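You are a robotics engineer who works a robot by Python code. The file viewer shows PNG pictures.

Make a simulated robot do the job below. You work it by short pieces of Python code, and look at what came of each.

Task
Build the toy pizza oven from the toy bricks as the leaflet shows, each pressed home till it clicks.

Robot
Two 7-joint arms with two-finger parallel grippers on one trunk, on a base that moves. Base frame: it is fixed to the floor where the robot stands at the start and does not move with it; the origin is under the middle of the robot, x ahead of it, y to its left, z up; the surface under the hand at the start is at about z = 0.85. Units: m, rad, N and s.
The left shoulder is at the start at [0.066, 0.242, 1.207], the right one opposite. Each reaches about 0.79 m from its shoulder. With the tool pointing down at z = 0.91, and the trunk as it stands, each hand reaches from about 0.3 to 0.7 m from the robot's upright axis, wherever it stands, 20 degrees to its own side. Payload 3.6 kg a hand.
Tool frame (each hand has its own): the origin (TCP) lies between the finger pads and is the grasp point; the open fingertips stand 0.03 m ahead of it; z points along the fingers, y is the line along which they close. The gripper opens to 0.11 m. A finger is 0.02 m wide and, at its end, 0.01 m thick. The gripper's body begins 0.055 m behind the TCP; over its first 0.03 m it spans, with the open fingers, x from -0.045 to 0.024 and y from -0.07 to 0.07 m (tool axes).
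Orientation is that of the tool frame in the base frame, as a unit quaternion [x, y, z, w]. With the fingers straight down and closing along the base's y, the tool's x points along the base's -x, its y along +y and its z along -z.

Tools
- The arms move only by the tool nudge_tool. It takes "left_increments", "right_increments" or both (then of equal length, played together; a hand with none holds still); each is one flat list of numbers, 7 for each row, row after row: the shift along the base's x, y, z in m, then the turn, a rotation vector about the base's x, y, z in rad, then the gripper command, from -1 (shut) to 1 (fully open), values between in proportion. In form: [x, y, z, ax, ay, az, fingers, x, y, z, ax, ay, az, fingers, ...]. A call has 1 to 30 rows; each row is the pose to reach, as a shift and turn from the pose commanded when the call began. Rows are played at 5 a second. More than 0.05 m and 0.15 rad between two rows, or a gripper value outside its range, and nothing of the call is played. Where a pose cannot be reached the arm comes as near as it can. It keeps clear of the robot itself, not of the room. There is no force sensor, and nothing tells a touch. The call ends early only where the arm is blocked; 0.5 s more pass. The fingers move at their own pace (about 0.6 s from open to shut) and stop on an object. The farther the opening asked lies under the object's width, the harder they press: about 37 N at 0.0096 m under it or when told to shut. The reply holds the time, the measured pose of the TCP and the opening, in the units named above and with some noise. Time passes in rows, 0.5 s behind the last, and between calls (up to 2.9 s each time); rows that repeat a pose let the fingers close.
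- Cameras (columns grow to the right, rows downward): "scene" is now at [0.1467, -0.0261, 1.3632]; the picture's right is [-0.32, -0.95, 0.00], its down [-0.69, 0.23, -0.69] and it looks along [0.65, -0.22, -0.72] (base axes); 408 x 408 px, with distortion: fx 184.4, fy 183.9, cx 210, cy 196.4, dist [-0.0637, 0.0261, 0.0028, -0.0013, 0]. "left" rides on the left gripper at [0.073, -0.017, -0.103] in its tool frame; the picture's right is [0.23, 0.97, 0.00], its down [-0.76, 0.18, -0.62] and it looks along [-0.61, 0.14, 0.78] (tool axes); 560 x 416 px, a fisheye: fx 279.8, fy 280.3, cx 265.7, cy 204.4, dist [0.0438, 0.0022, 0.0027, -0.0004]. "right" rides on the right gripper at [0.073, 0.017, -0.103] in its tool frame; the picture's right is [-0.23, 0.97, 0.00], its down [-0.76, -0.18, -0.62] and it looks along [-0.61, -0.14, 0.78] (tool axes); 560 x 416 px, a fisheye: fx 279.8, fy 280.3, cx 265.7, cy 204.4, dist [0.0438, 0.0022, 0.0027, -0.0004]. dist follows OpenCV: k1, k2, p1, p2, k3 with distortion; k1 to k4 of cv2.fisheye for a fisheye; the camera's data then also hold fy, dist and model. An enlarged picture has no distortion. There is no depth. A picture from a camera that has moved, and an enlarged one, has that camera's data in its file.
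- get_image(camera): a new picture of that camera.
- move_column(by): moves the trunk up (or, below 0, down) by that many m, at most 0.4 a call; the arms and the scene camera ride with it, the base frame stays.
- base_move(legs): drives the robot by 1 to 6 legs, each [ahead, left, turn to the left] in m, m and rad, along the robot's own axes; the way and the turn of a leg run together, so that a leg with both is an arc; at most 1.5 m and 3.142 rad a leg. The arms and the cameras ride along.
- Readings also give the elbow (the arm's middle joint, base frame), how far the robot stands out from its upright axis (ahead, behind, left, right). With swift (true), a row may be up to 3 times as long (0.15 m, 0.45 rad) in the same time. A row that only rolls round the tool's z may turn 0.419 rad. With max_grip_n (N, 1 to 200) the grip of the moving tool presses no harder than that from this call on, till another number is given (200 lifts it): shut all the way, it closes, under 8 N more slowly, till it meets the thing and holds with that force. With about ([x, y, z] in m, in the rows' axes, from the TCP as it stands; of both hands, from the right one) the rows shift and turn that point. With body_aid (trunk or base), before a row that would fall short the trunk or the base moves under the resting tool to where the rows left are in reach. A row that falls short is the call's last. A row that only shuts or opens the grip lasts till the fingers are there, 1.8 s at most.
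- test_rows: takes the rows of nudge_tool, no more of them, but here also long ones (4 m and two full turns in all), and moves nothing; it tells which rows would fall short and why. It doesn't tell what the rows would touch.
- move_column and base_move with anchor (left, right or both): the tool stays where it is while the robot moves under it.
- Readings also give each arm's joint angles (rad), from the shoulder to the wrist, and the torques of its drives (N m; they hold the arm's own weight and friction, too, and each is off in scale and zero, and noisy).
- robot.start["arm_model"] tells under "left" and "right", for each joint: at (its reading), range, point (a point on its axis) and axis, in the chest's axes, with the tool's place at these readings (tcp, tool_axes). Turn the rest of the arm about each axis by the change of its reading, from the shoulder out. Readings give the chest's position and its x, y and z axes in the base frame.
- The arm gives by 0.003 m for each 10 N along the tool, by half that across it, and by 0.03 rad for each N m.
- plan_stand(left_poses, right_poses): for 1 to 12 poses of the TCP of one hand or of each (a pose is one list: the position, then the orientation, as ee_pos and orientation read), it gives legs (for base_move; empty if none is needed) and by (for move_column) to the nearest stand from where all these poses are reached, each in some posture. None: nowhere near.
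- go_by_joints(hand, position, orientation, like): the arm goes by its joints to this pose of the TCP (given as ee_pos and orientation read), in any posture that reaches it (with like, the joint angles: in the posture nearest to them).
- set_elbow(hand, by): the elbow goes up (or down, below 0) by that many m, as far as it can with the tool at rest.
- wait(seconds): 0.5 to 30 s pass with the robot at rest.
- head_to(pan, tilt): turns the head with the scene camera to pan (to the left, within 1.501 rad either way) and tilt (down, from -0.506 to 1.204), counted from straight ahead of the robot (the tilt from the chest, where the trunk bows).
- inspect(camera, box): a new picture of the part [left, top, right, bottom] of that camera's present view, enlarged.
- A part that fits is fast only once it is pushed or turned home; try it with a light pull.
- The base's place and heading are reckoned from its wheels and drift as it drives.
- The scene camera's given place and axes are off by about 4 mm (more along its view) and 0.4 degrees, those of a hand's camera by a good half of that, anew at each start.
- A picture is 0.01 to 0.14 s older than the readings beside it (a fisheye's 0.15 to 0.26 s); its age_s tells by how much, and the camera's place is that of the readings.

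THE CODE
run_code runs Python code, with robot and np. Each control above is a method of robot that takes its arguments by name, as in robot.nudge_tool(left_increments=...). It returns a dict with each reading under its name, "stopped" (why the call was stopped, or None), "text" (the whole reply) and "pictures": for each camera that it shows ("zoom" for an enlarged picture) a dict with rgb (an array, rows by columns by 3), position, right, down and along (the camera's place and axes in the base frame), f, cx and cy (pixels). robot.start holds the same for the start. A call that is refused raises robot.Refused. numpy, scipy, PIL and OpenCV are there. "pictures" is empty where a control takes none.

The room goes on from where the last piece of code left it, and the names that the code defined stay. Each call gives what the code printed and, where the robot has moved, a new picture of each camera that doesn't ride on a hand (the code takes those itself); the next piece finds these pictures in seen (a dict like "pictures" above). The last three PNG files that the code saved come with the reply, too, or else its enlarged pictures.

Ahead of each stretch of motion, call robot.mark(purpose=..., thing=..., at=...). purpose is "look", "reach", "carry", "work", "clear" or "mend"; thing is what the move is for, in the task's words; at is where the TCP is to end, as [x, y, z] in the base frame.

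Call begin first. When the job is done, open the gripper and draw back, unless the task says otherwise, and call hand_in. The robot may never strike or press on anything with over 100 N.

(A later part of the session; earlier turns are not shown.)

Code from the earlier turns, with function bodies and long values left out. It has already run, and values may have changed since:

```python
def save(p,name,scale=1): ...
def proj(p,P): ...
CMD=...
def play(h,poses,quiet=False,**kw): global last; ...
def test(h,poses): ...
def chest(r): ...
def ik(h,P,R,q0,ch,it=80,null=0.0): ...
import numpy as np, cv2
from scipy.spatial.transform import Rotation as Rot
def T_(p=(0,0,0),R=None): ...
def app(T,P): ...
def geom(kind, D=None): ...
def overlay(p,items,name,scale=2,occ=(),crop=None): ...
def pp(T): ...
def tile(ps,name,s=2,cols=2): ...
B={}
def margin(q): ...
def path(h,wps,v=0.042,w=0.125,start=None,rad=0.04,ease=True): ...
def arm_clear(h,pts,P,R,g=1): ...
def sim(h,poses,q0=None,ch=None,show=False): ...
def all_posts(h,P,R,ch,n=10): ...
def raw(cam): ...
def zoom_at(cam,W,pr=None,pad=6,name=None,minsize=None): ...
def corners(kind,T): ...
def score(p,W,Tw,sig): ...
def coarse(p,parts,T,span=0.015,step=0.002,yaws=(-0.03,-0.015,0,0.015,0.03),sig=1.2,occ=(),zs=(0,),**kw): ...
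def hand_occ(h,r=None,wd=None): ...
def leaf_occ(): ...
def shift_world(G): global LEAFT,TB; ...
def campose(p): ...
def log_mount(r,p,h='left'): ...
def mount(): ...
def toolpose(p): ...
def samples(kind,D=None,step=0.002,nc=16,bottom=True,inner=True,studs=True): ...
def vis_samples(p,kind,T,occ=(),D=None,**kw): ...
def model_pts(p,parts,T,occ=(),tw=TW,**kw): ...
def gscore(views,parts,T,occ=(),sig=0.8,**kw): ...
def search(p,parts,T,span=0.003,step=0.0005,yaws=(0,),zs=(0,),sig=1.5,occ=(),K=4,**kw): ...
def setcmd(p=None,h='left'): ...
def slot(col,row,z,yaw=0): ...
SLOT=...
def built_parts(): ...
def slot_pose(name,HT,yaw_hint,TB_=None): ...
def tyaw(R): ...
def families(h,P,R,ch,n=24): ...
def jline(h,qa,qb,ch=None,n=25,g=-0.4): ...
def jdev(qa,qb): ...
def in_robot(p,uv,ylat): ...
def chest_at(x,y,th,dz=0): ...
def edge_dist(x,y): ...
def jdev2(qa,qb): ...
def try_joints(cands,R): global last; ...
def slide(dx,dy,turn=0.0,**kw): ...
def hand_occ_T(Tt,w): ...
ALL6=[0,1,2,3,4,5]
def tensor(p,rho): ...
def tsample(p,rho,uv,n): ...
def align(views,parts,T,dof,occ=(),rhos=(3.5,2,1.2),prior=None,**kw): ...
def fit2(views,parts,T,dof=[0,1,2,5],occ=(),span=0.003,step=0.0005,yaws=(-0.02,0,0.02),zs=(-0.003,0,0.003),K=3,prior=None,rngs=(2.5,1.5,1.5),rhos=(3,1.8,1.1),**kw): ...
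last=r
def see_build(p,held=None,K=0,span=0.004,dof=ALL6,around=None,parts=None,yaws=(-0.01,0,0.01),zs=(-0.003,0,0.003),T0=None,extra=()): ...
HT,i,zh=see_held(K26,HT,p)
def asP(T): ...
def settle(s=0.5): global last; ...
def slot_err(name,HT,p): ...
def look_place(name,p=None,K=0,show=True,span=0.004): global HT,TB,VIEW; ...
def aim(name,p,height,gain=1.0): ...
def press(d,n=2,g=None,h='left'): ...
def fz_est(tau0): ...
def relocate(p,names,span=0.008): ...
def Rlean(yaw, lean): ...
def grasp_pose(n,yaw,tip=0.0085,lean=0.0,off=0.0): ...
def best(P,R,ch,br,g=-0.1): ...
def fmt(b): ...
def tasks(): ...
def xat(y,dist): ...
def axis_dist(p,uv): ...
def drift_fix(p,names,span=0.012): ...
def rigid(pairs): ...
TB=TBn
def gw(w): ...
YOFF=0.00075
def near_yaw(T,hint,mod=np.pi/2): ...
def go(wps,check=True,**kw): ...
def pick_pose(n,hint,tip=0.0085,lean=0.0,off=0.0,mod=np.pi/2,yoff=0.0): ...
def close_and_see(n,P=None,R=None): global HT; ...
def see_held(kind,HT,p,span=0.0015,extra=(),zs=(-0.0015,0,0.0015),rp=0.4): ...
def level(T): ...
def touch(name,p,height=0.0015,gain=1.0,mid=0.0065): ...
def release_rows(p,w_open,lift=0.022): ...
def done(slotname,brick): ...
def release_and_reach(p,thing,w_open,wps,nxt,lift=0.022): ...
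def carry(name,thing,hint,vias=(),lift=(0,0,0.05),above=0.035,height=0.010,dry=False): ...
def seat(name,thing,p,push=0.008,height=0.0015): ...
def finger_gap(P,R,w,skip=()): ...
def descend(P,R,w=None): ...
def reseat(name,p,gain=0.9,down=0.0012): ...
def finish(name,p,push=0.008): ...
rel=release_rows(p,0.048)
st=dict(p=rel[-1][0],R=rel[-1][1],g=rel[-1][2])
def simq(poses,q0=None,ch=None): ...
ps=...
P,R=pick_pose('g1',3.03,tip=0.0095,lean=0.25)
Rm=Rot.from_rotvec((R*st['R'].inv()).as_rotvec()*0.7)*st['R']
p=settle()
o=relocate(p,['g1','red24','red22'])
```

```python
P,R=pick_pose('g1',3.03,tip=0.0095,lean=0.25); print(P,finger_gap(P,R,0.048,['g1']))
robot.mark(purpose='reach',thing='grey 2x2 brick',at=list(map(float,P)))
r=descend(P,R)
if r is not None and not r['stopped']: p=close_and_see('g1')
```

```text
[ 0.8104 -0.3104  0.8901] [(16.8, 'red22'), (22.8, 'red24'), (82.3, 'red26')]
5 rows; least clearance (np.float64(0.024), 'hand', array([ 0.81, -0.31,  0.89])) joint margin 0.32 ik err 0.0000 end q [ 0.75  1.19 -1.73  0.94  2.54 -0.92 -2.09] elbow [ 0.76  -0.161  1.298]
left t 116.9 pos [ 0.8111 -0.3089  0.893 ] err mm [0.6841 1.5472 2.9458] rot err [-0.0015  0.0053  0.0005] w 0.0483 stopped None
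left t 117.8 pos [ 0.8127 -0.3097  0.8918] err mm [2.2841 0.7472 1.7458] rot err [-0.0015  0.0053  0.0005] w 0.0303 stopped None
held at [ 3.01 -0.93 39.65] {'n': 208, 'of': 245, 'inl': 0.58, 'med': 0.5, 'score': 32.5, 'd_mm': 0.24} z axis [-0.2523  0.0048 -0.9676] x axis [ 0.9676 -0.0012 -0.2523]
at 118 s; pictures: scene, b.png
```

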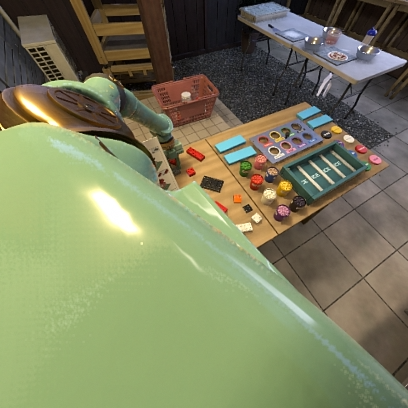

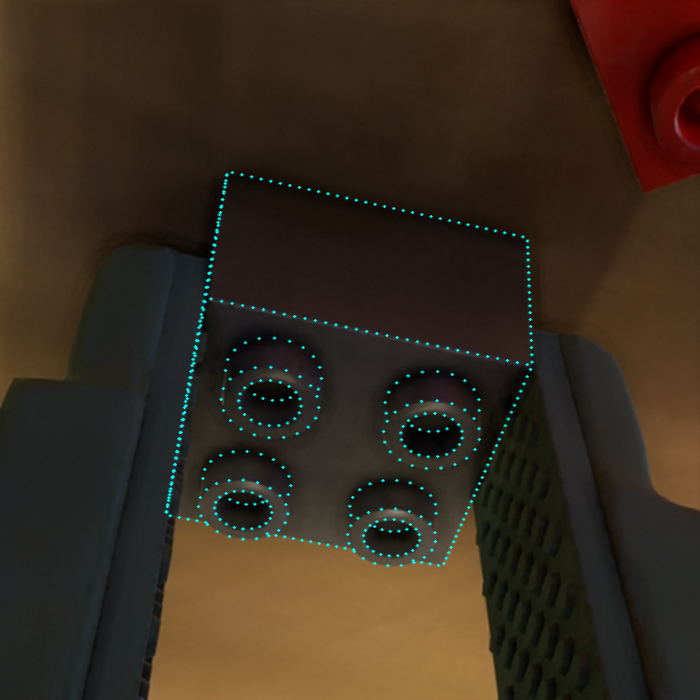

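```python
carry('gBR','grey 2x2 brick',2.95,vias=[([0.77,-0.375,0.942],),([0.62,-0.35,0.955],)],lift=(0,-0.012,0.035),above=0.035,dry=True)
Tg,_=slot_pose('gBR',HT,2.95,level(TB)); print(finger_gap(*asP(Tg),0.046,['g1']))
```

```text
[ 0.81  -0.318  0.912] [ 0.88  1.25 -1.83  1.03  2.51 -0.93 -2.02] 0.0 elbow [ 0.77 -0.16  1.32] 0.032 hand
[ 0.793 -0.345  0.932] [ 0.98  1.25 -1.85  1.1   2.42 -0.97 -1.88] 0.0 elbow [ 0.77 -0.16  1.33] 0.041 hand
[ 0.762 -0.366  0.941] [ 1.05  1.24 -1.87  1.19  2.32 -0.97 -1.73] 0.0 elbow [ 0.77 -0.17  1.33] 0.036 hand
[ 0.724 -0.367  0.946] [ 1.11  1.26 -1.91  1.36  2.19 -0.91 -1.56] 0.0 elbow [ 0.77 -0.17  1.34] 0.037 hand
[ 0.685 -0.361  0.949] [ 1.15  1.27 -1.95  1.51  2.04 -0.86 -1.39] 0.0 elbow [ 0.77 -0.17  1.34] 0.035 hand
[ 0.647 -0.353  0.952] [ 1.18  1.26 -1.99  1.64  1.89 -0.83 -1.2 ] 0.0 elbow [ 0.77 -0.17  1.35] 0.034 hand
[ 0.614 -0.333  0.953] [ 1.19  1.27 -2.02  1.78  1.72 -0.79 -1.02] 0.0 elbow [ 0.77 -0.17  1.35] 0.046 hand
[ 0.588 -0.304  0.951] [ 1.17  1.28 -2.06  1.9   1.54 -0.76 -0.85] 0.0 elbow [ 0.77 -0.17  1.35] 0.029 hand
[ 0.566 -0.272  0.948] [ 1.13  1.29 -2.08  2.01  1.35 -0.74 -0.69] 0.0 elbow [ 0.77 -0.16  1.34] 0.024 hand
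[ 0.543 -0.24   0.945] [ 1.07  1.28 -2.1   2.1   1.15 -0.74 -0.51] 0.0 elbow [ 0.77 -0.16  1.34] 0.044 hand
[ 0.528 -0.218  0.924] [ 0.97  1.22 -2.1   2.09  0.97 -0.71 -0.37] 0.0 elbow [ 0.77 -0.17  1.32] 0.049 hand
[ 0.528 -0.218  0.912] [ 0.95  1.19 -2.1   2.05  0.95 -0.68 -0.36] 0.0 elbow [ 0.76 -0.17  1.31] 0.043 hand
[ 0.528 -0.218  0.908] [ 0.94  1.18 -2.1   2.04  0.94 -0.68 -0.36] 0.0 elbow [ 0.76 -0.17  1.31] 0.041 hand
13 rows; least clearance (np.float64(0.024), 'hand', array([ 0.566, -0.272,  0.948])) joint margin 0.35 ik err 0.0000 end q [ 0.94  1.18 -2.1   2.04  0.94 -0.68 -0.36] elbow [ 0.76  -0.171  1.307]
NOT PLAYED: every row is in reach
[(3.2, 'base'), (14.7, 'gBL'), (21.9, 'brown26')]
at 118 s; pictures: scene
```

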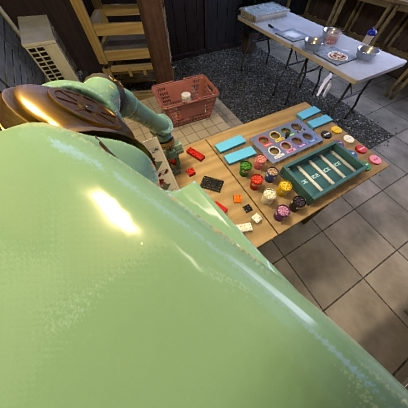

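```python
r=carry('gBR','grey 2x2 brick',2.95,vias=[([0.77,-0.378,0.942],),([0.58,-0.35,0.95],)],lift=(0,-0.012,0.035),above=0.035)
if r is not None and not r['stopped']: p,Tg=look_place('gBR',K=2)
```

```text
13 rows; least clearance (np.float64(0.032), 'hand', array([ 0.81 , -0.319,  0.913])) joint margin 0.36 ik err 0.0000 end q [ 0.95  1.18 -2.11  2.04  0.93 -0.67 -0.36] elbow [ 0.76  -0.173  1.308]
left t 121.1 pos [ 0.5271 -0.2171  0.9102] err mm [-0.6739  1.0291  2.2225] rot err [-0.0021  0.0026 -0.001 ] w 0.0303 stopped None
held [ 2.7781 -0.8525 40.047 ] 0.5 37.8 | build [0.4778 -0.1908 0.8528] yaw -1.7637 tilt [0.0030 0.0041] 0.75 31.6
ERR mm [-1.06 -2.96 11.7 ] mrad [ 9.6 -0.1 -3.5] tool [ 0.5263 -0.2163  0.9102] cmd [ 0.5278 -0.2181  0.908 ]
at 122 s; pictures: scene, a.png
```

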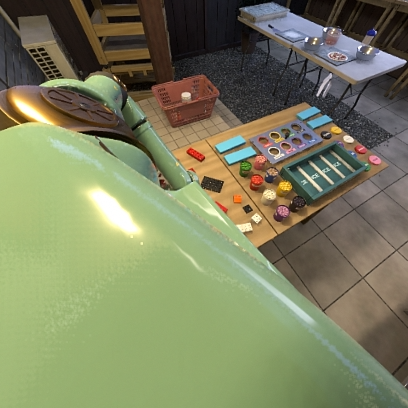

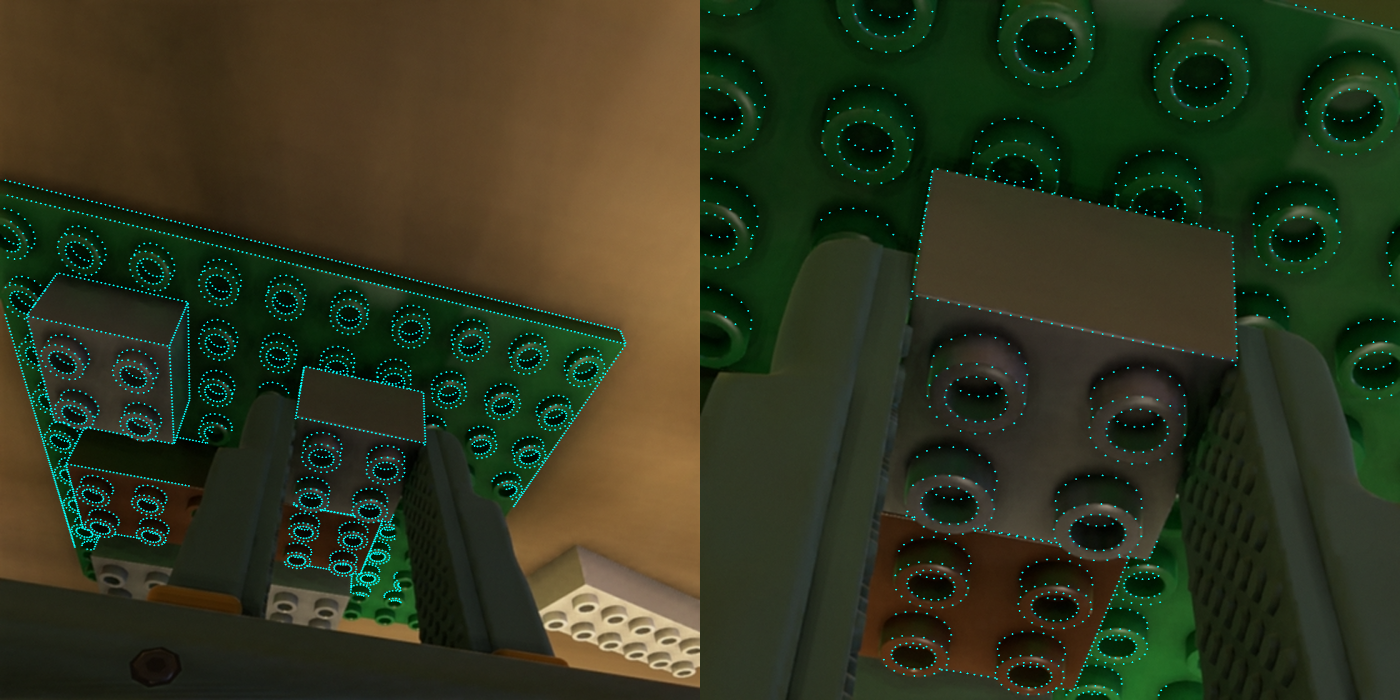

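```python
p,ok=seat('gBR','grey 2x2 brick',p); print(ok)
```

```text
left t 122.7 pos [ 0.5315 -0.2177  0.9019] err mm [0.6928 2.0531 4.2125] rot err [-0.0029  0.0053 -0.0045] w 0.0303 stopped None
held [ 2.7727 -0.8694 40.0342] 0.55 39.0 | build [0.4782 -0.1911 0.8519] yaw -1.7622 tilt [0.0039 0.0017] 0.75 33.0
ERR mm [-0.    0.24  3.03] mrad [-2.5 -3.8 -5.3] tool [ 0.5302 -0.2182  0.9005] cmd [ 0.5308 -0.2198  0.8977]
left t 124.1 pos [ 0.5304 -0.2172  0.8999] err mm [-0.4072  2.5531 10.2125] rot err [ 0.0028  0.0027 -0.0054] w 0.0303 stopped None
held [ 2.7271 -0.8413 40.1226] 0.55 37.6 | build [0.4775 -0.1915 0.8517] yaw -1.7628 tilt [0.0027 0.0036] 0.75 33.1
ERR mm [0.05 0.17 0.39] mrad [-0.6  2.9 -3.9] tool [ 0.5294 -0.2187  0.8977] cmd [ 0.5308 -0.2198  0.8897]
drop 2.63 mm
True
at 125 s; pictures: scene, a.png
```

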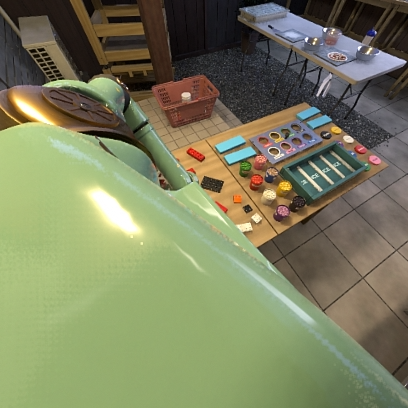

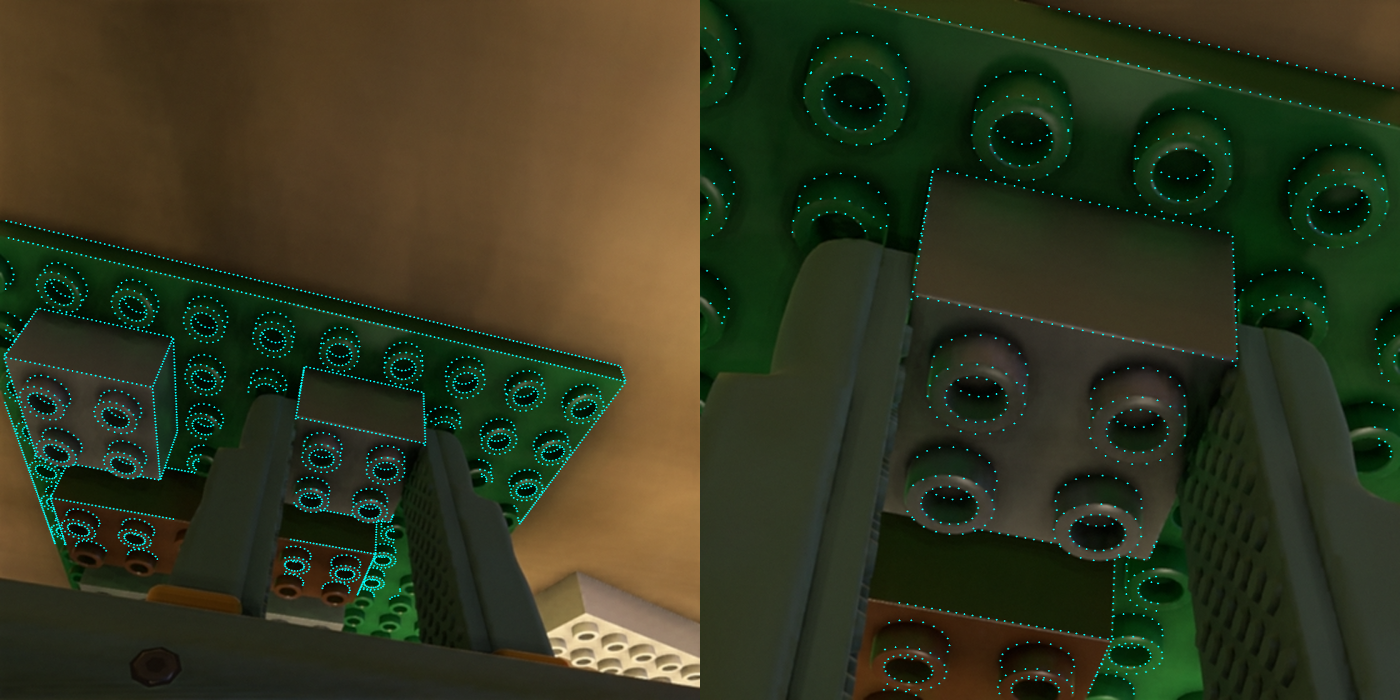

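```python
done('gBR','g1')
P,R=pick_pose('blkR',2.13,tip=0.0006,mod=np.pi/2); print(P,tyaw(R),finger_gap(P,R,0.11,['blkR']))
c=CMD['left']['p']
r=release_and_reach(p,'grey 2x2 brick (back right)',0.046,[([c[0]+0.003,c[1]-0.015,0.945],None,None,0.02),(P+[0,0,0.055],R,1.0)],'black 4x6 plate',lift=0.024)
p=settle(); setcmd(p); o=relocate(p,['blkR']); tile([p['rgb'][:, 72:488]]+o,'a.png',700)
print(last['left_joint angles'],last['left_elbow'])
```

```text
[ 0.6426 -0.3983  0.8839] 2.128537705697935 [(33.2, 'red22'), (46.7, 'orange'), (69.0, 'slopeR')]
14 rows; least clearance (np.float64(0.032), 'hand', array([ 0.531, -0.22 ,  0.898])) joint margin 0.42 ik err 0.0000 end q [ 1.23  1.08 -2.04  1.57  1.57 -0.92 -1.69] elbow [ 0.742 -0.222  1.336]
left t 128.4 pos [ 0.6431 -0.3984  0.94  ] err mm [ 0.4686 -0.0911  1.1195] rot err [ 0.0037  0.0025 -0.0019] w 0.1098 stopped None
blkR [0.6459 -0.3969 0.8533] yaw -2.5804 tilt [-0.0000 -0.0000] moved mm [2.7 1.  0. ] 0.79 35.0
[1.248, 1.087, -2.053, 1.587, 1.583, -0.93, -1.688] [0.7451, -0.2193, 1.3372]
at 129 s; pictures: scene, a.png
```

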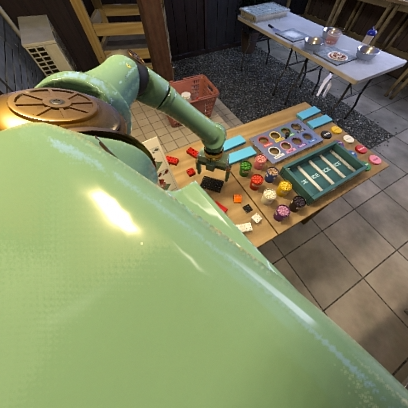

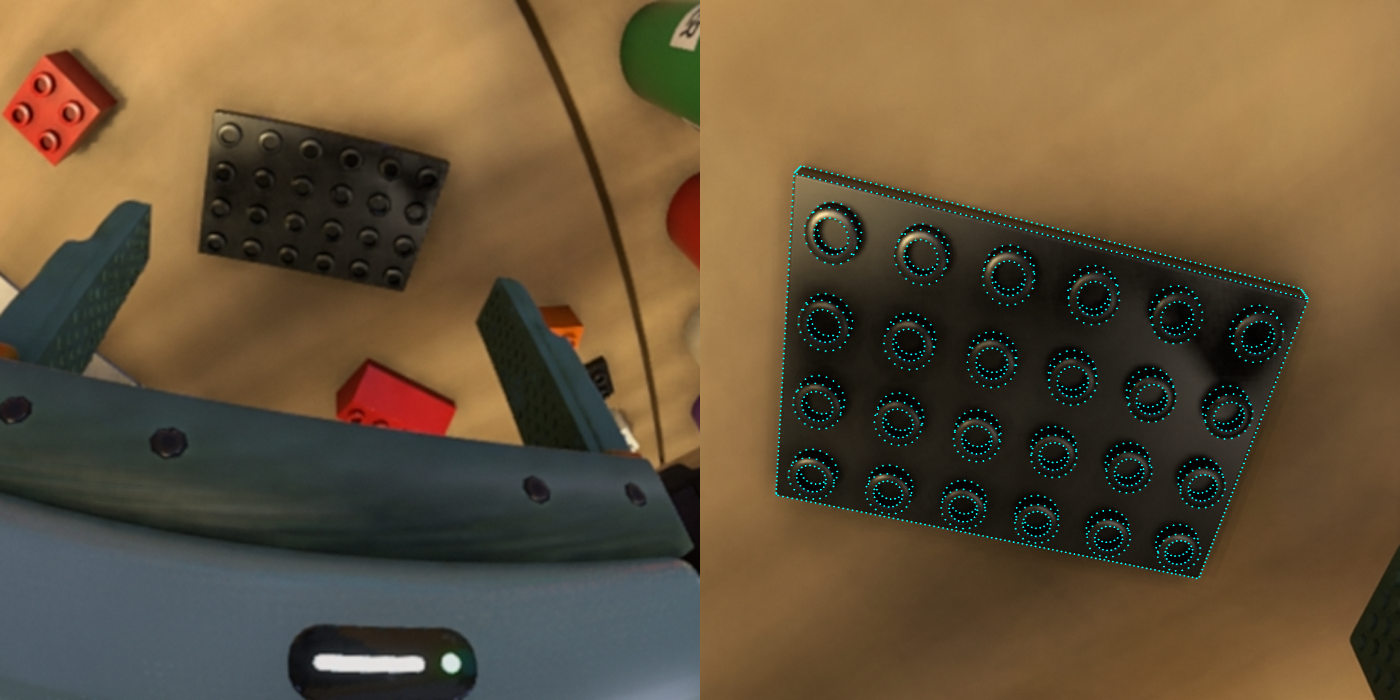

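```python
k,T=B['blkR']; z=zoom_at('left',corners(k,T),p,pad=14); oc=hand_occ_T(toolpose(p),last['left_gripper_width'])
T6,i=fit2(z,k,T,dof=ALL6,occ=oc,K=0); print(pp(T6),i)
P,R=pick_pose('blkR',2.13,tip=0.0002); print(P)
robot.mark(purpose='reach',thing='black 4x6 plate',at=list(map(float,P)))
r=descend(P,R)
p=raw('left'); Tt=toolpose(p)
H_,i,zh=see_held(k,np.linalg.inv(Tt)@T,p,span=0.003); print((H_[:3,3]*1000).round(2),H_[:3,2],H_[:3,0],i)
overlay(zh,[(k,Tt@H_)],'b.png',1.5)
```

```text
[0.6459 -0.3969 0.8533] yaw -2.5809 tilt [0.0021 -0.0007] {'n': 894, 'of': 959, 'inl': 0.8, 'med': 0.27, 'score': 35.2, 'd_mm': 0.22}
[ 0.6453 -0.3973  0.8835]
5 rows; least clearance (np.float64(0.067), 'hand', array([ 0.645, -0.397,  0.891])) joint margin 0.51 ik err 0.0001 end q [ 1.11  0.97 -2.05  1.39  1.57 -0.78 -1.77] elbow [ 0.721 -0.238  1.303]
left t 130.2 pos [ 0.6453 -0.3946  0.884 ] err mm [0.0021 2.68   0.4735] rot err [ 0.0016 -0.0054  0.0019] w 0.1098 stopped None
[ 1.56 -0.58 31.55] [ 0.0031 -0.0005 -1.    ] [-0.0039  1.     -0.0006] {'n': 1261, 'of': 1327, 'inl': 0.82, 'med': 0.27, 'score': 34.4, 'd_mm': 0.07}
at 130 s; pictures: scene, b.png
```

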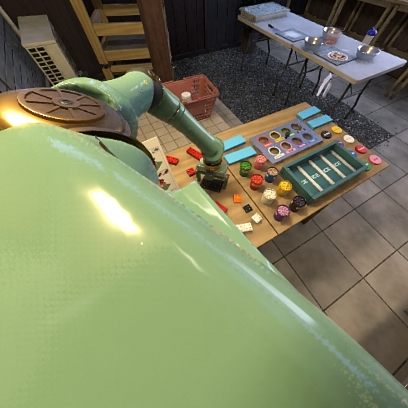

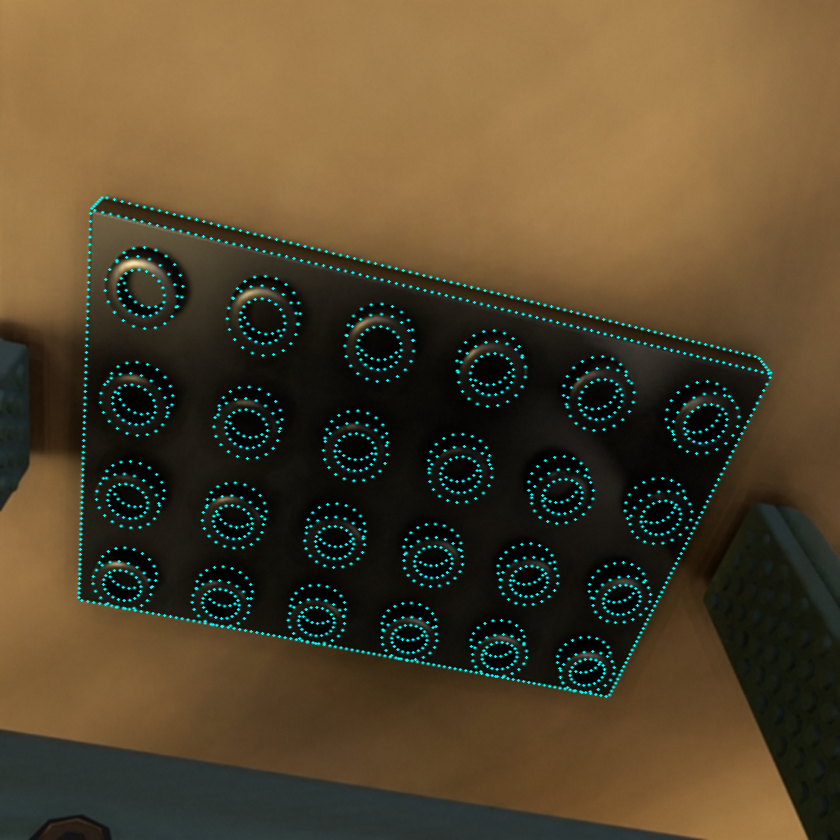

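```python
p=raw('left'); Tt=toolpose(p); print(Tt[:3,3],CMD['left']['p'])
H_,i,zh=see_held(k,H_,p,span=0.001); print((H_[:3,3]*1000).round(2))
outs=[]
for s in (1,-1):
    W=app(Tt,np.array([[x,s*y,z_] for x in (-0.012,0.012) for y in (0.046,0.066) for z_ in (0.018,0.032)]))
    zz=zoom_at('left',W,p,pad=4); im=cv2.resize(zz['rgb'],None,fx=1.25,fy=1.25,interpolation=cv2.INTER_CUBIC)
    im=np.clip((im/255.)**0.6*255,0,255).astype(np.uint8)
    for zt,col in ((0.03,(255,0,0)),(0.0316,(0,255,255))):
        L=app(Tt,np.array([[x,s*0.0549-0.00075,zt] for x in np.linspace(-0.01,0.01,11)]))
        for u in (proj(zz,L)+0.5)*1.25-0.5: cv2.circle(im,(int(u[0]),int(u[1])),1,col,-1)
    outs.append(im)
tile(outs,'a.png',700)
```

```text
[ 0.6435 -0.395   0.8831] [ 0.6453 -0.3973  0.8835]
[ 1.56 -0.57 31.57]
at 130 s; pictures: a.png
```

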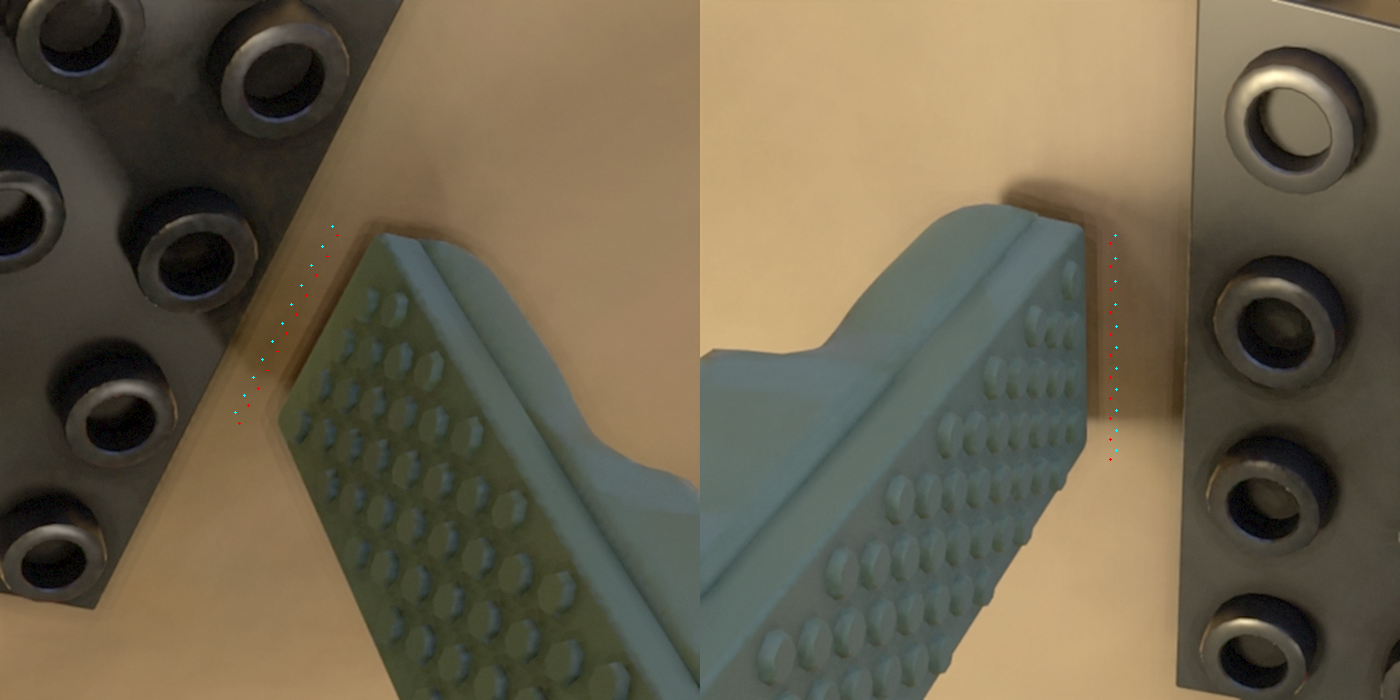

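```python
B['blkR']=(k,Tt@H_)
p=close_and_see('blkR',P=CMD['left']['p']-[0,0,0.0008])
carry('pF','black 4x6 plate',2.95,vias=[([0.58,-0.34,0.95],)],lift=(0,0,0.055),above=0.025,height=0.010,dry=True)
```

```text
left t 131.5 pos [ 0.645  -0.3942  0.8836] err mm [-0.2979  3.08    0.8735] rot err [ 0.0008 -0.0027  0.0019] w 0.0946 stopped None
held at [ 2.23 -0.75 29.87] {'n': 1243, 'of': 1301, 'inl': 0.81, 'med': 0.3, 'score': 33.8, 'd_mm': 0.02} z axis [ 0.0025 -0.     -1.    ] x axis [-0.0036  1.     -0.    ]
[ 0.645 -0.397  0.908] [ 1.19  1.02 -2.08  1.47  1.58 -0.83 -1.73] 0.0 elbow [ 0.73 -0.23  1.32] 0.067 hand
[ 0.631 -0.384  0.94 ] [ 1.27  1.09 -2.1   1.65  1.51 -0.91 -1.59] 0.0001 elbow [ 0.74 -0.22  1.34] 0.064 hand
[ 0.6   -0.357  0.946] [ 1.27  1.11 -2.12  1.81  1.38 -0.96 -1.38] 0.0 elbow [ 0.75 -0.22  1.34] 0.071 hand
[ 0.571 -0.327  0.948] [ 1.25  1.11 -2.14  1.94  1.26 -1.01 -1.11] 0.0 elbow [ 0.75 -0.21  1.34] 0.078 hand
[ 0.547 -0.298  0.948] [ 1.2   1.1  -2.13  2.05  1.15 -1.06 -0.82] 0.0 elbow [ 0.75 -0.21  1.33] 0.085 hand
[ 0.527 -0.273  0.947] [ 1.14  1.08 -2.13  2.12  1.06 -1.12 -0.56] 0.0 elbow [ 0.74 -0.21  1.32] 0.103 hand
[ 0.507 -0.247  0.946] [ 1.08  1.05 -2.11  2.19  0.99 -1.2  -0.3 ] 0.0 elbow [ 0.74 -0.21  1.31] 0.107 hand
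[ 0.487 -0.221  0.945] [ 1.    1.01 -2.1   2.24  0.93 -1.28 -0.04] 0.0 elbow [ 0.73 -0.21  1.29] 0.108 elb
[ 0.467 -0.196  0.943] [ 0.92  0.96 -2.08  2.28  0.88 -1.38  0.21] 0.0 elbow [ 0.72 -0.21  1.27] 0.105 elb
[ 0.447 -0.171  0.934] [ 0.82  0.89 -2.07  2.28  0.82 -1.46  0.43] 0.0 elbow [ 0.71 -0.21  1.25] 0.094 up
[ 0.447 -0.17   0.921] [ 0.8   0.87 -2.07  2.23  0.8  -1.42  0.43] 0.0 elbow [ 0.7  -0.21  1.24] 0.091 up
[ 0.447 -0.17   0.917] [ 0.8   0.87 -2.07  2.22  0.79 -1.41  0.42] 0.0 elbow [ 0.7  -0.21  1.24] 0.09 up
12 rows; least clearance (np.float64(0.064), 'hand', array([ 0.631, -0.384,  0.94 ])) joint margin 0.23 ik err 0.0001 end q [ 0.8   0.87 -2.07  2.22  0.79 -1.41  0.42] elbow [ 0.701 -0.212  1.239]
NOT PLAYED: every row is in reach
at 132 s; pictures: scene, b.png
```

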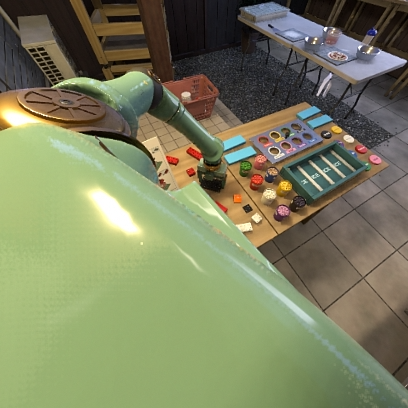

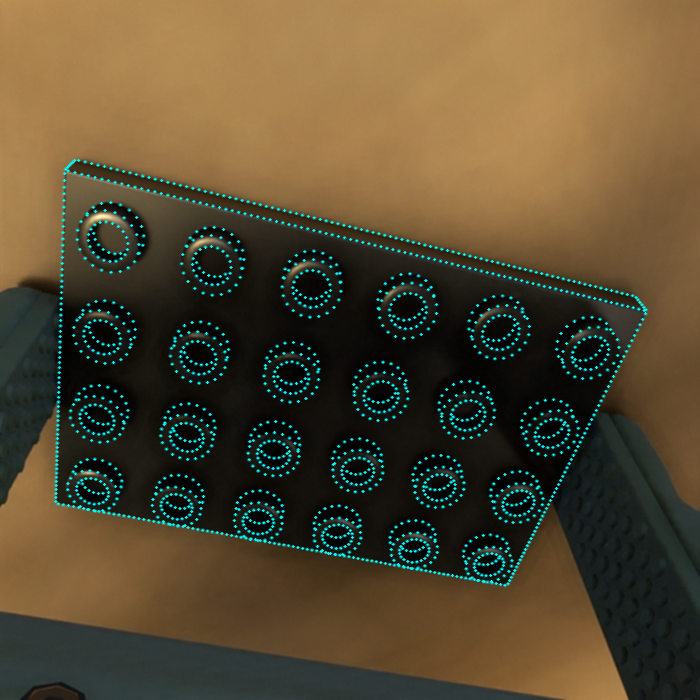

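```python
r=carry('pF','black 4x6 plate',2.95,vias=[([0.58,-0.34,0.95],)],lift=(0,0,0.055),above=0.025,height=0.010)
if r is not None and not r['stopped']: p,Tg=look_place('pF',K=2)
```

```text
12 rows; least clearance (np.float64(0.064), 'hand', array([ 0.631, -0.384,  0.94 ])) joint margin 0.23 ik err 0.0001 end q [ 0.8   0.87 -2.07  2.22  0.79 -1.41  0.42] elbow [ 0.701 -0.212  1.239]
left t 134.5 pos [ 0.4444 -0.1682  0.9165] err mm [-2.3353  1.8261 -0.6535] rot err [-0.0001 -0.0035 -0.0059] w 0.0946 stopped None
held [ 2.1205 -0.7229 30.0661] 0.78 33.0 | build [0.4781 -0.1904 0.8530] yaw -1.7632 tilt [0.0018 -0.0051] 0.81 36.3
ERR mm [-0.19 -3.05  8.34] mrad [-1.7 -2.7 -5.8] tool [ 0.4442 -0.1681  0.9169] cmd [ 0.4467 -0.17    0.9172]
at 135 s; pictures: scene, a.png
```

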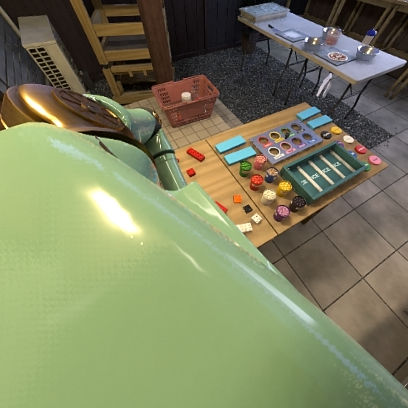

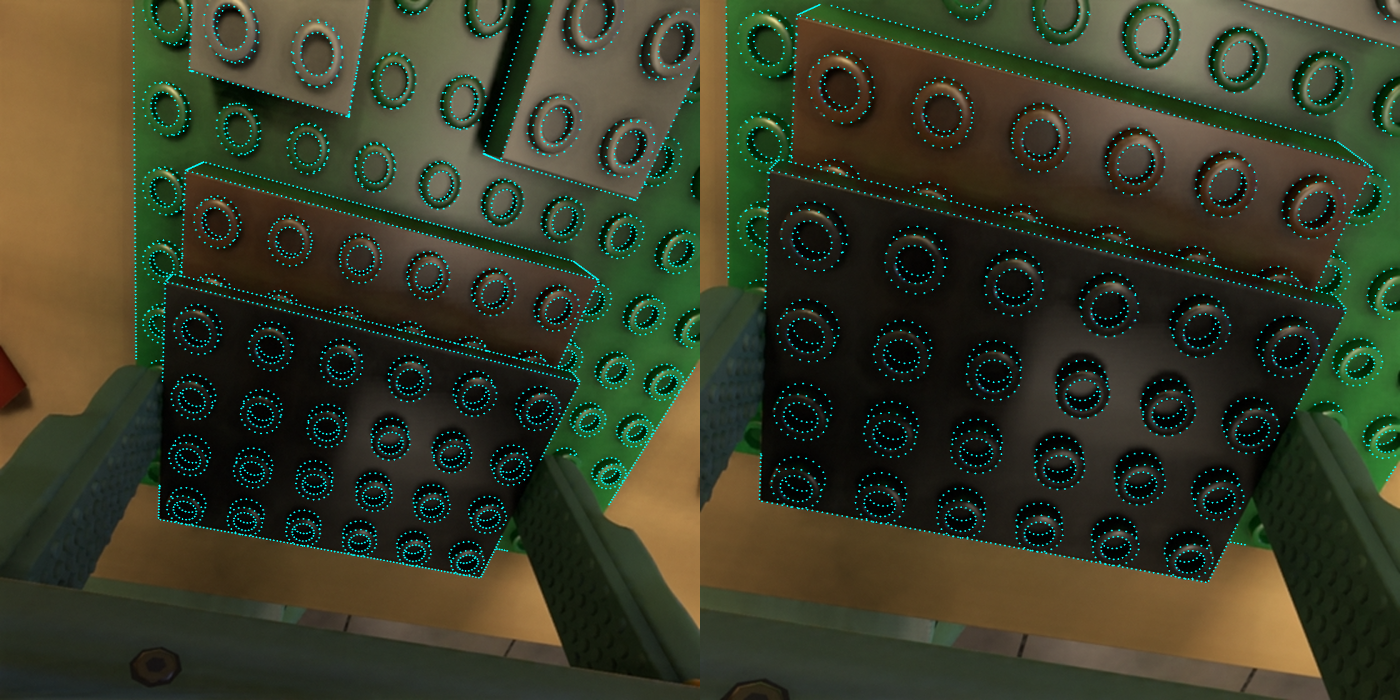

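```python
robot.mark(purpose='work',thing='black 4x6 plate',at=list(map(float,Tg[:3,3])))
tau0=np.array(last['left_joint torques'])
touch('pF',p); p,Tg=look_place('pF'); print(fz_est(tau0))
```

```text
left t 136.1 pos [ 0.4496 -0.1694  0.9121] err mm [-0.0679  1.4658  1.7745] rot err [-0.0002  0.0004 -0.0035] w 0.0946 stopped None
held [ 2.1142 -0.7211 30.0714] 0.79 33.4 | build [0.4792 -0.1897 0.8528] yaw -1.7613 tilt [0.0026 -0.0054] 0.78 36.6
ERR mm [ 0.02 -0.05  3.53] mrad [-1.8 -1.5  0.4] tool [ 0.4482 -0.1683  0.9118] cmd [ 0.4497 -0.1709  0.9103]
5.1
at 137 s; pictures: scene, a.png
```

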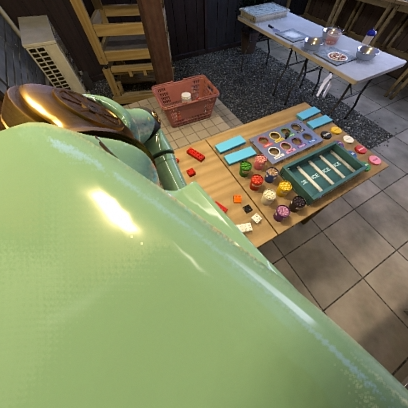

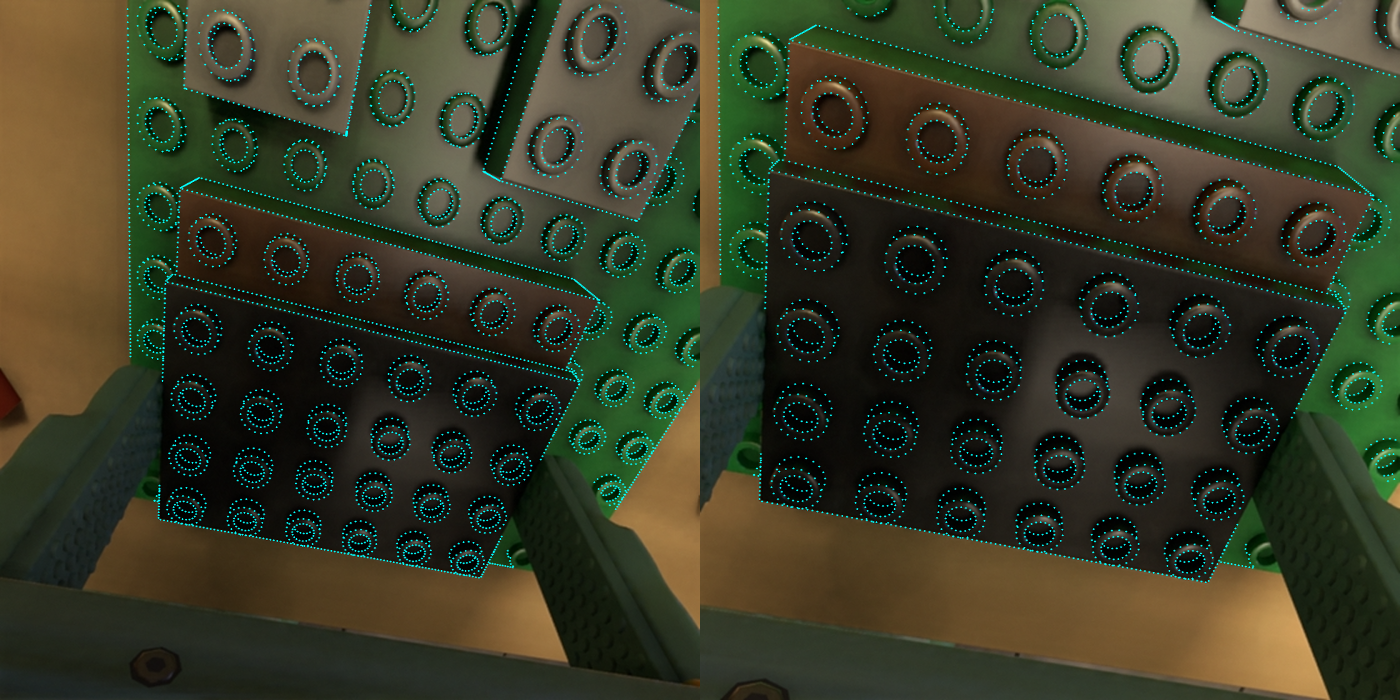

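```python
e0=slot_err('pF',HT,p)[0]
press(0.0145,4); p,Tg=look_place('pF'); print('drop',e0[2]-slot_err('pF',HT,p)[0][2],'F',fz_est(tau0))
```

```text
left t 137.9 pos [ 0.448  -0.169   0.9086] err mm [-1.6679  1.8658 12.7745] rot err [-0.0066 -0.003  -0.0035] w 0.0946 stopped None
held [ 2.6824 -0.7269 26.7578] 0.8 33.3 | build [0.4789 -0.1916 0.8528] yaw -1.7615 tilt [0.0023 -0.0045] 0.77 36.6
ERR mm [ 0.03 -0.06  2.85] mrad [-1.1 -1.7  0.5] tool [ 0.4473 -0.17    0.9079] cmd [ 0.4497 -0.1709  0.8958]
drop 0.6767119257165275 F 33.6
at 138 s; pictures: scene, a.png
```

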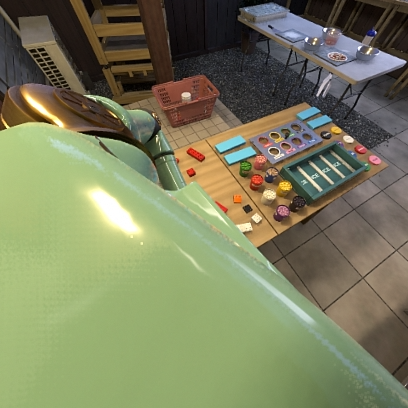

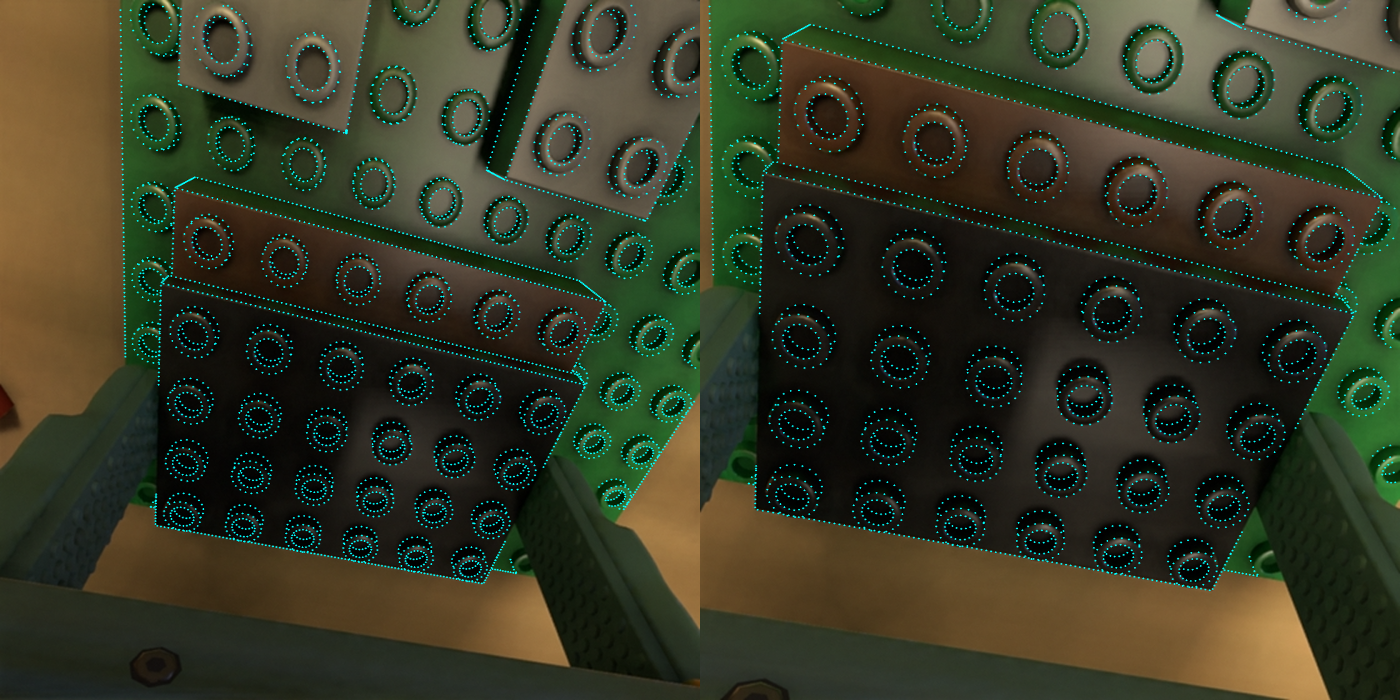

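```python
def hgt(kind): return geom(kind)[2][0,2]
def press_rows(Pc,R,g,over,n=4):
    """from 3 mm above the contact: touch, then press `over` past it"""
    return [(Pc+[0,0,0.0005],R,g)]+[(Pc-[0,0,over*(k+1)/n],R,g) for k in range(n)]
def top_press(name,p,thing,w_rel,w,over,off=(0,0),dry=False):
    """let go of the part that sits in the mouths, put the fingertips on its studs and press"""
    global HT
    kind=SLOT[name][0]; c=CMD['left']; Tt=toolpose(p); Th=Tt@HT; bias=c['p']-Tt[:3,3]; bias[2]=0
    Pc=Th[:3,3]+TB[:3,:3]@np.r_[off,0]+[0,0,hgt(kind)+0.004+0.030]+YOFF*Tt[:3,1]+0.5*bias; R=c['R']
    P=c['p'].copy(); P[2]=Tt[2,3]+0.0003; up=np.r_[P[:2],Pc[2]+0.004]; g0,g1=gw(w_rel),gw(w)
    ps=[(P,R,-1),(P,R,g0),(P,R,g0),((P+up)/2,R,g0),(up,R,g0),(Pc+[0,0,0.005],R,g0),(Pc+[0,0,0.005],R,g1),(Pc+[0,0,0.004],R,g1),(Pc+[0,0,0.003],R,g1)]+press_rows(Pc,R,g1,over)
    sim('left',ps); t=test('left',ps)
    if 'every row' not in t or dry: print('NOT PLAYED',t,Pc); return None
    robot.mark(purpose='work',thing=thing,at=list(map(float,Pc-[0,0,0.003]))); play('left',ps)
    p=settle(); return see_set(name,p)
def see_set(name,p,zs=(0,0.0015,0.003)):
    """measure a part that is not held against the build"""
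    global HT,TB
    kind,Tl=SLOT[name]; Tt=toolpose(p)
    TB,ib,_,_=see_build(p,(kind,np.linalg.inv(Tt)@TB@Tl),K=2)
    HT,ih,zh=see_held(kind,np.linalg.inv(Tt)@TB@T_((0,0,0.001))@Tl,p,zs=(-0.001,0.0005,0.002))
    return look_place(name,p)[0]
print(hgt((6,4,'p')))
p=top_press('pF',p,'black 4x6 plate',0.106,0.042,0.018,off=(0,0.001)); print('F',fz_est(tau0))
```

```text
0.0064
14 rows; least clearance (np.float64(0.088), 'up', array([ 0.452, -0.171,  0.904])) joint margin 0.27 ik err 0.0001 end q [ 0.74  0.88 -2.02  2.16  0.77 -1.36  0.36] elbow [ 0.702 -0.201  1.236]
left t 142.4 pos [ 0.4515 -0.1686  0.9168] err mm [-0.8179  2.6281 13.2032] rot err [-0.0066 -0.003  -0.0035] w 0.0418 stopped None
held [-1.0952  0.0985 37.3971] 0.81 33.3 | build [0.4793 -0.1898 0.8525] yaw -1.7614 tilt [0.0021 -0.0033] 0.79 38.4
ERR mm [ 0.05 -0.11  0.01] mrad [-2.4 -3.9  0.6] tool [ 0.4516 -0.1681  0.9155] cmd [ 0.4523 -0.1712  0.9036]
F 32.4
at 143 s; pictures: scene, a.png
```

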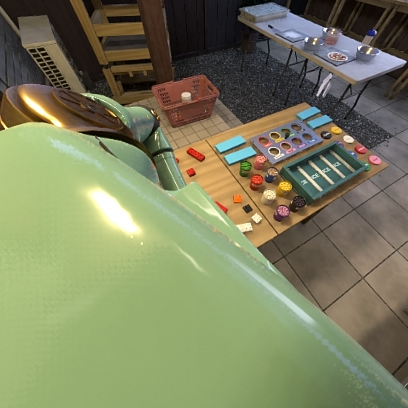

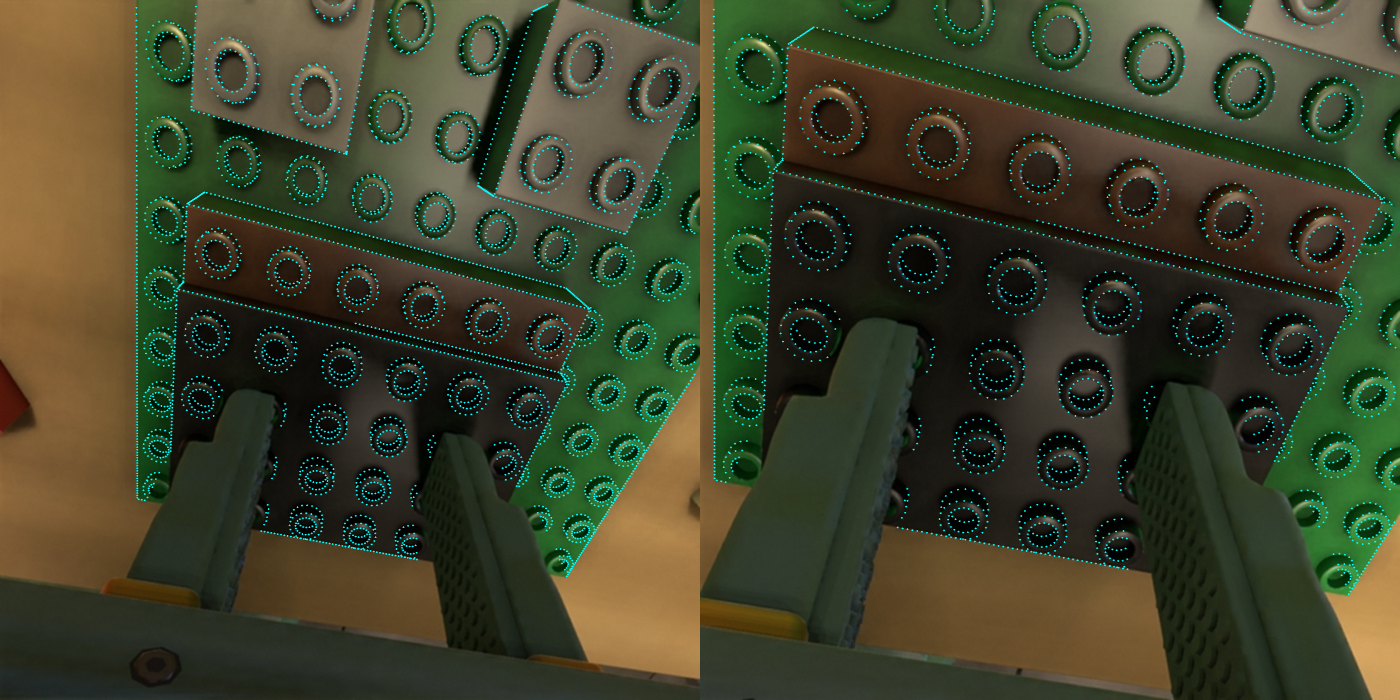

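```python
Tt=toolpose(p); outs=[]
for s in (1,-1):
    W=app(Tt,np.array([[x,s*y,z_] for x in (-0.016,0.016) for y in (0.012,0.036) for z_ in (0.022,0.036)]))
    zz=zoom_at('left',W,p,pad=4); im=cv2.resize(zz['rgb'],None,fx=1.25,fy=1.25,interpolation=cv2.INTER_CUBIC)
    outs.append(np.clip((im/255.)**0.5*255,0,255).astype(np.uint8))
tile(outs,'a.png',800)
```

```text
at 143 s; pictures: a.png
```

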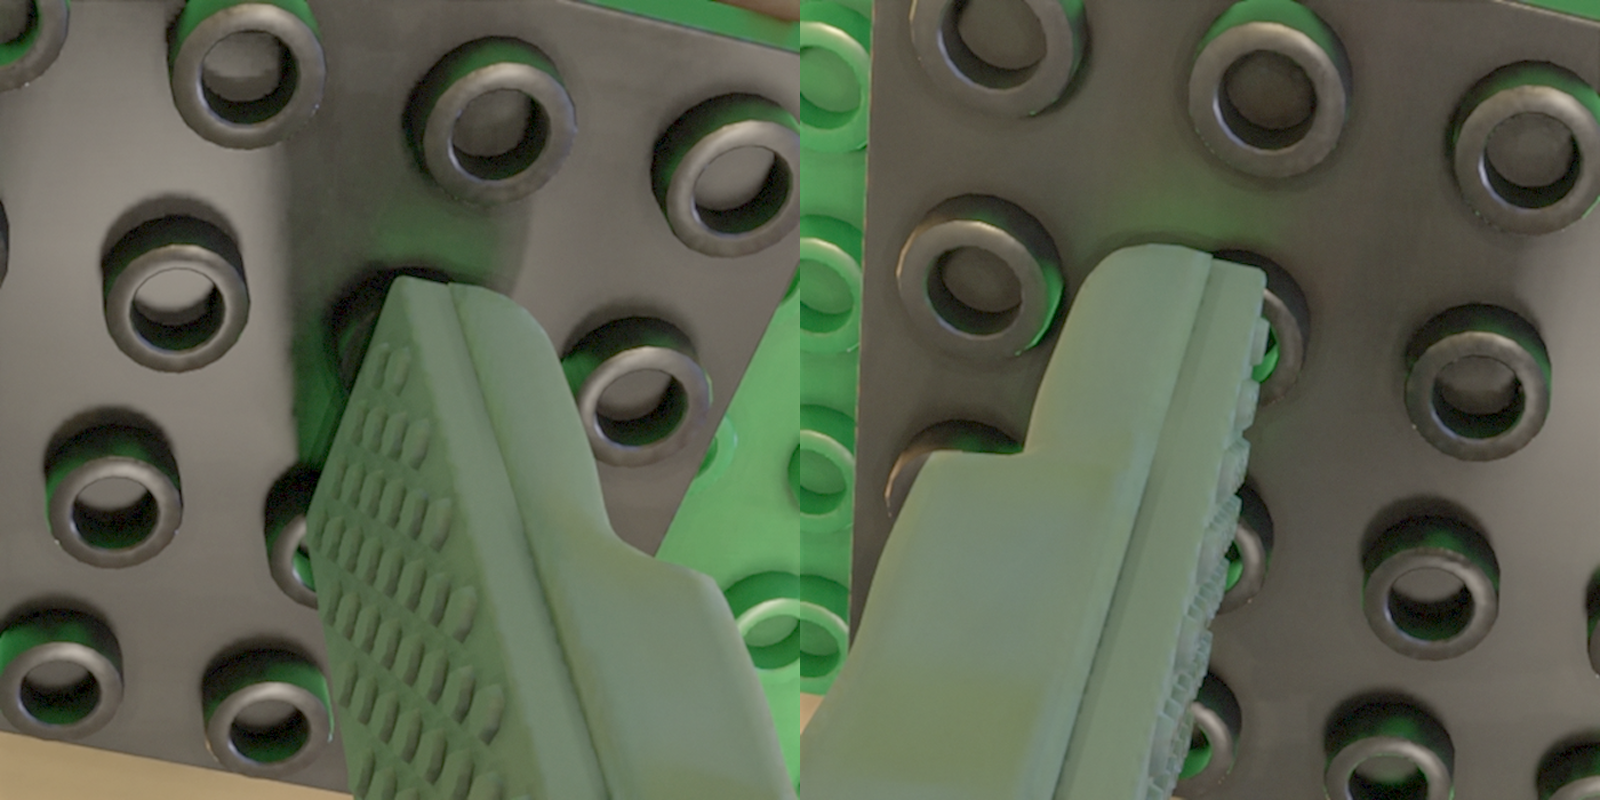

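```python
from scipy.optimize import least_squares
Ti=np.linalg.inv(Tt); obs=[]
for s,pts in ((1,[(385,235),(280,422)]),(-1,[(382,226),(387,441)])):
    W=app(Tt,np.array([[x,s*y,z_] for x in (-0.012,0.012) for y in (0.046,0.066) for z_ in (0.018,0.032)])); zz=zoom_at('left',W,p,pad=4); n=zz['rgb'].shape[0]
    for j,u in enumerate(pts): obs.append((zz,s,0.1098,j,(np.array(u)+0.5)*n/700-0.5))
for s,pts in ((1,[(403,277),(307,520)]),(-1,[(465,268)])):
    W=app(Tt,np.array([[x,s*y,z_] for x in (-0.016,0.016) for y in (0.012,0.036) for z_ in (0.022,0.036)])); zz=zoom_at('left',W,p,pad=4); n=zz['rgb'].shape[0]
    for j,u in enumerate(pts): obs.append((zz,s,0.0418,j,(np.array(u)+0.5)*n/800-0.5))
def res_(v):
    zt,y0,dl,x1,x2=v*1e-3
    return np.concatenate([proj(zz,app(toolpose(p),np.array([[(x1,x2)[j],y0+s*(w/2+dl),zt]])))[0]-u for zz,s,w,j,u in obs])
o=least_squares(res_,[30,0,0,10,-10.]); print(o.x.round(2),o.fun.round(1))
save(p,'a.png')
```

```text
[25.04 -0.67  0.71 13.39 -5.72] [-1.7 -1.3  1.4 -1.7  0.3 -1.  -1.1  0.6 -1.1 -0.5  1.8  2.3  0.5  1.3]
at 143 s; pictures: a.png
```

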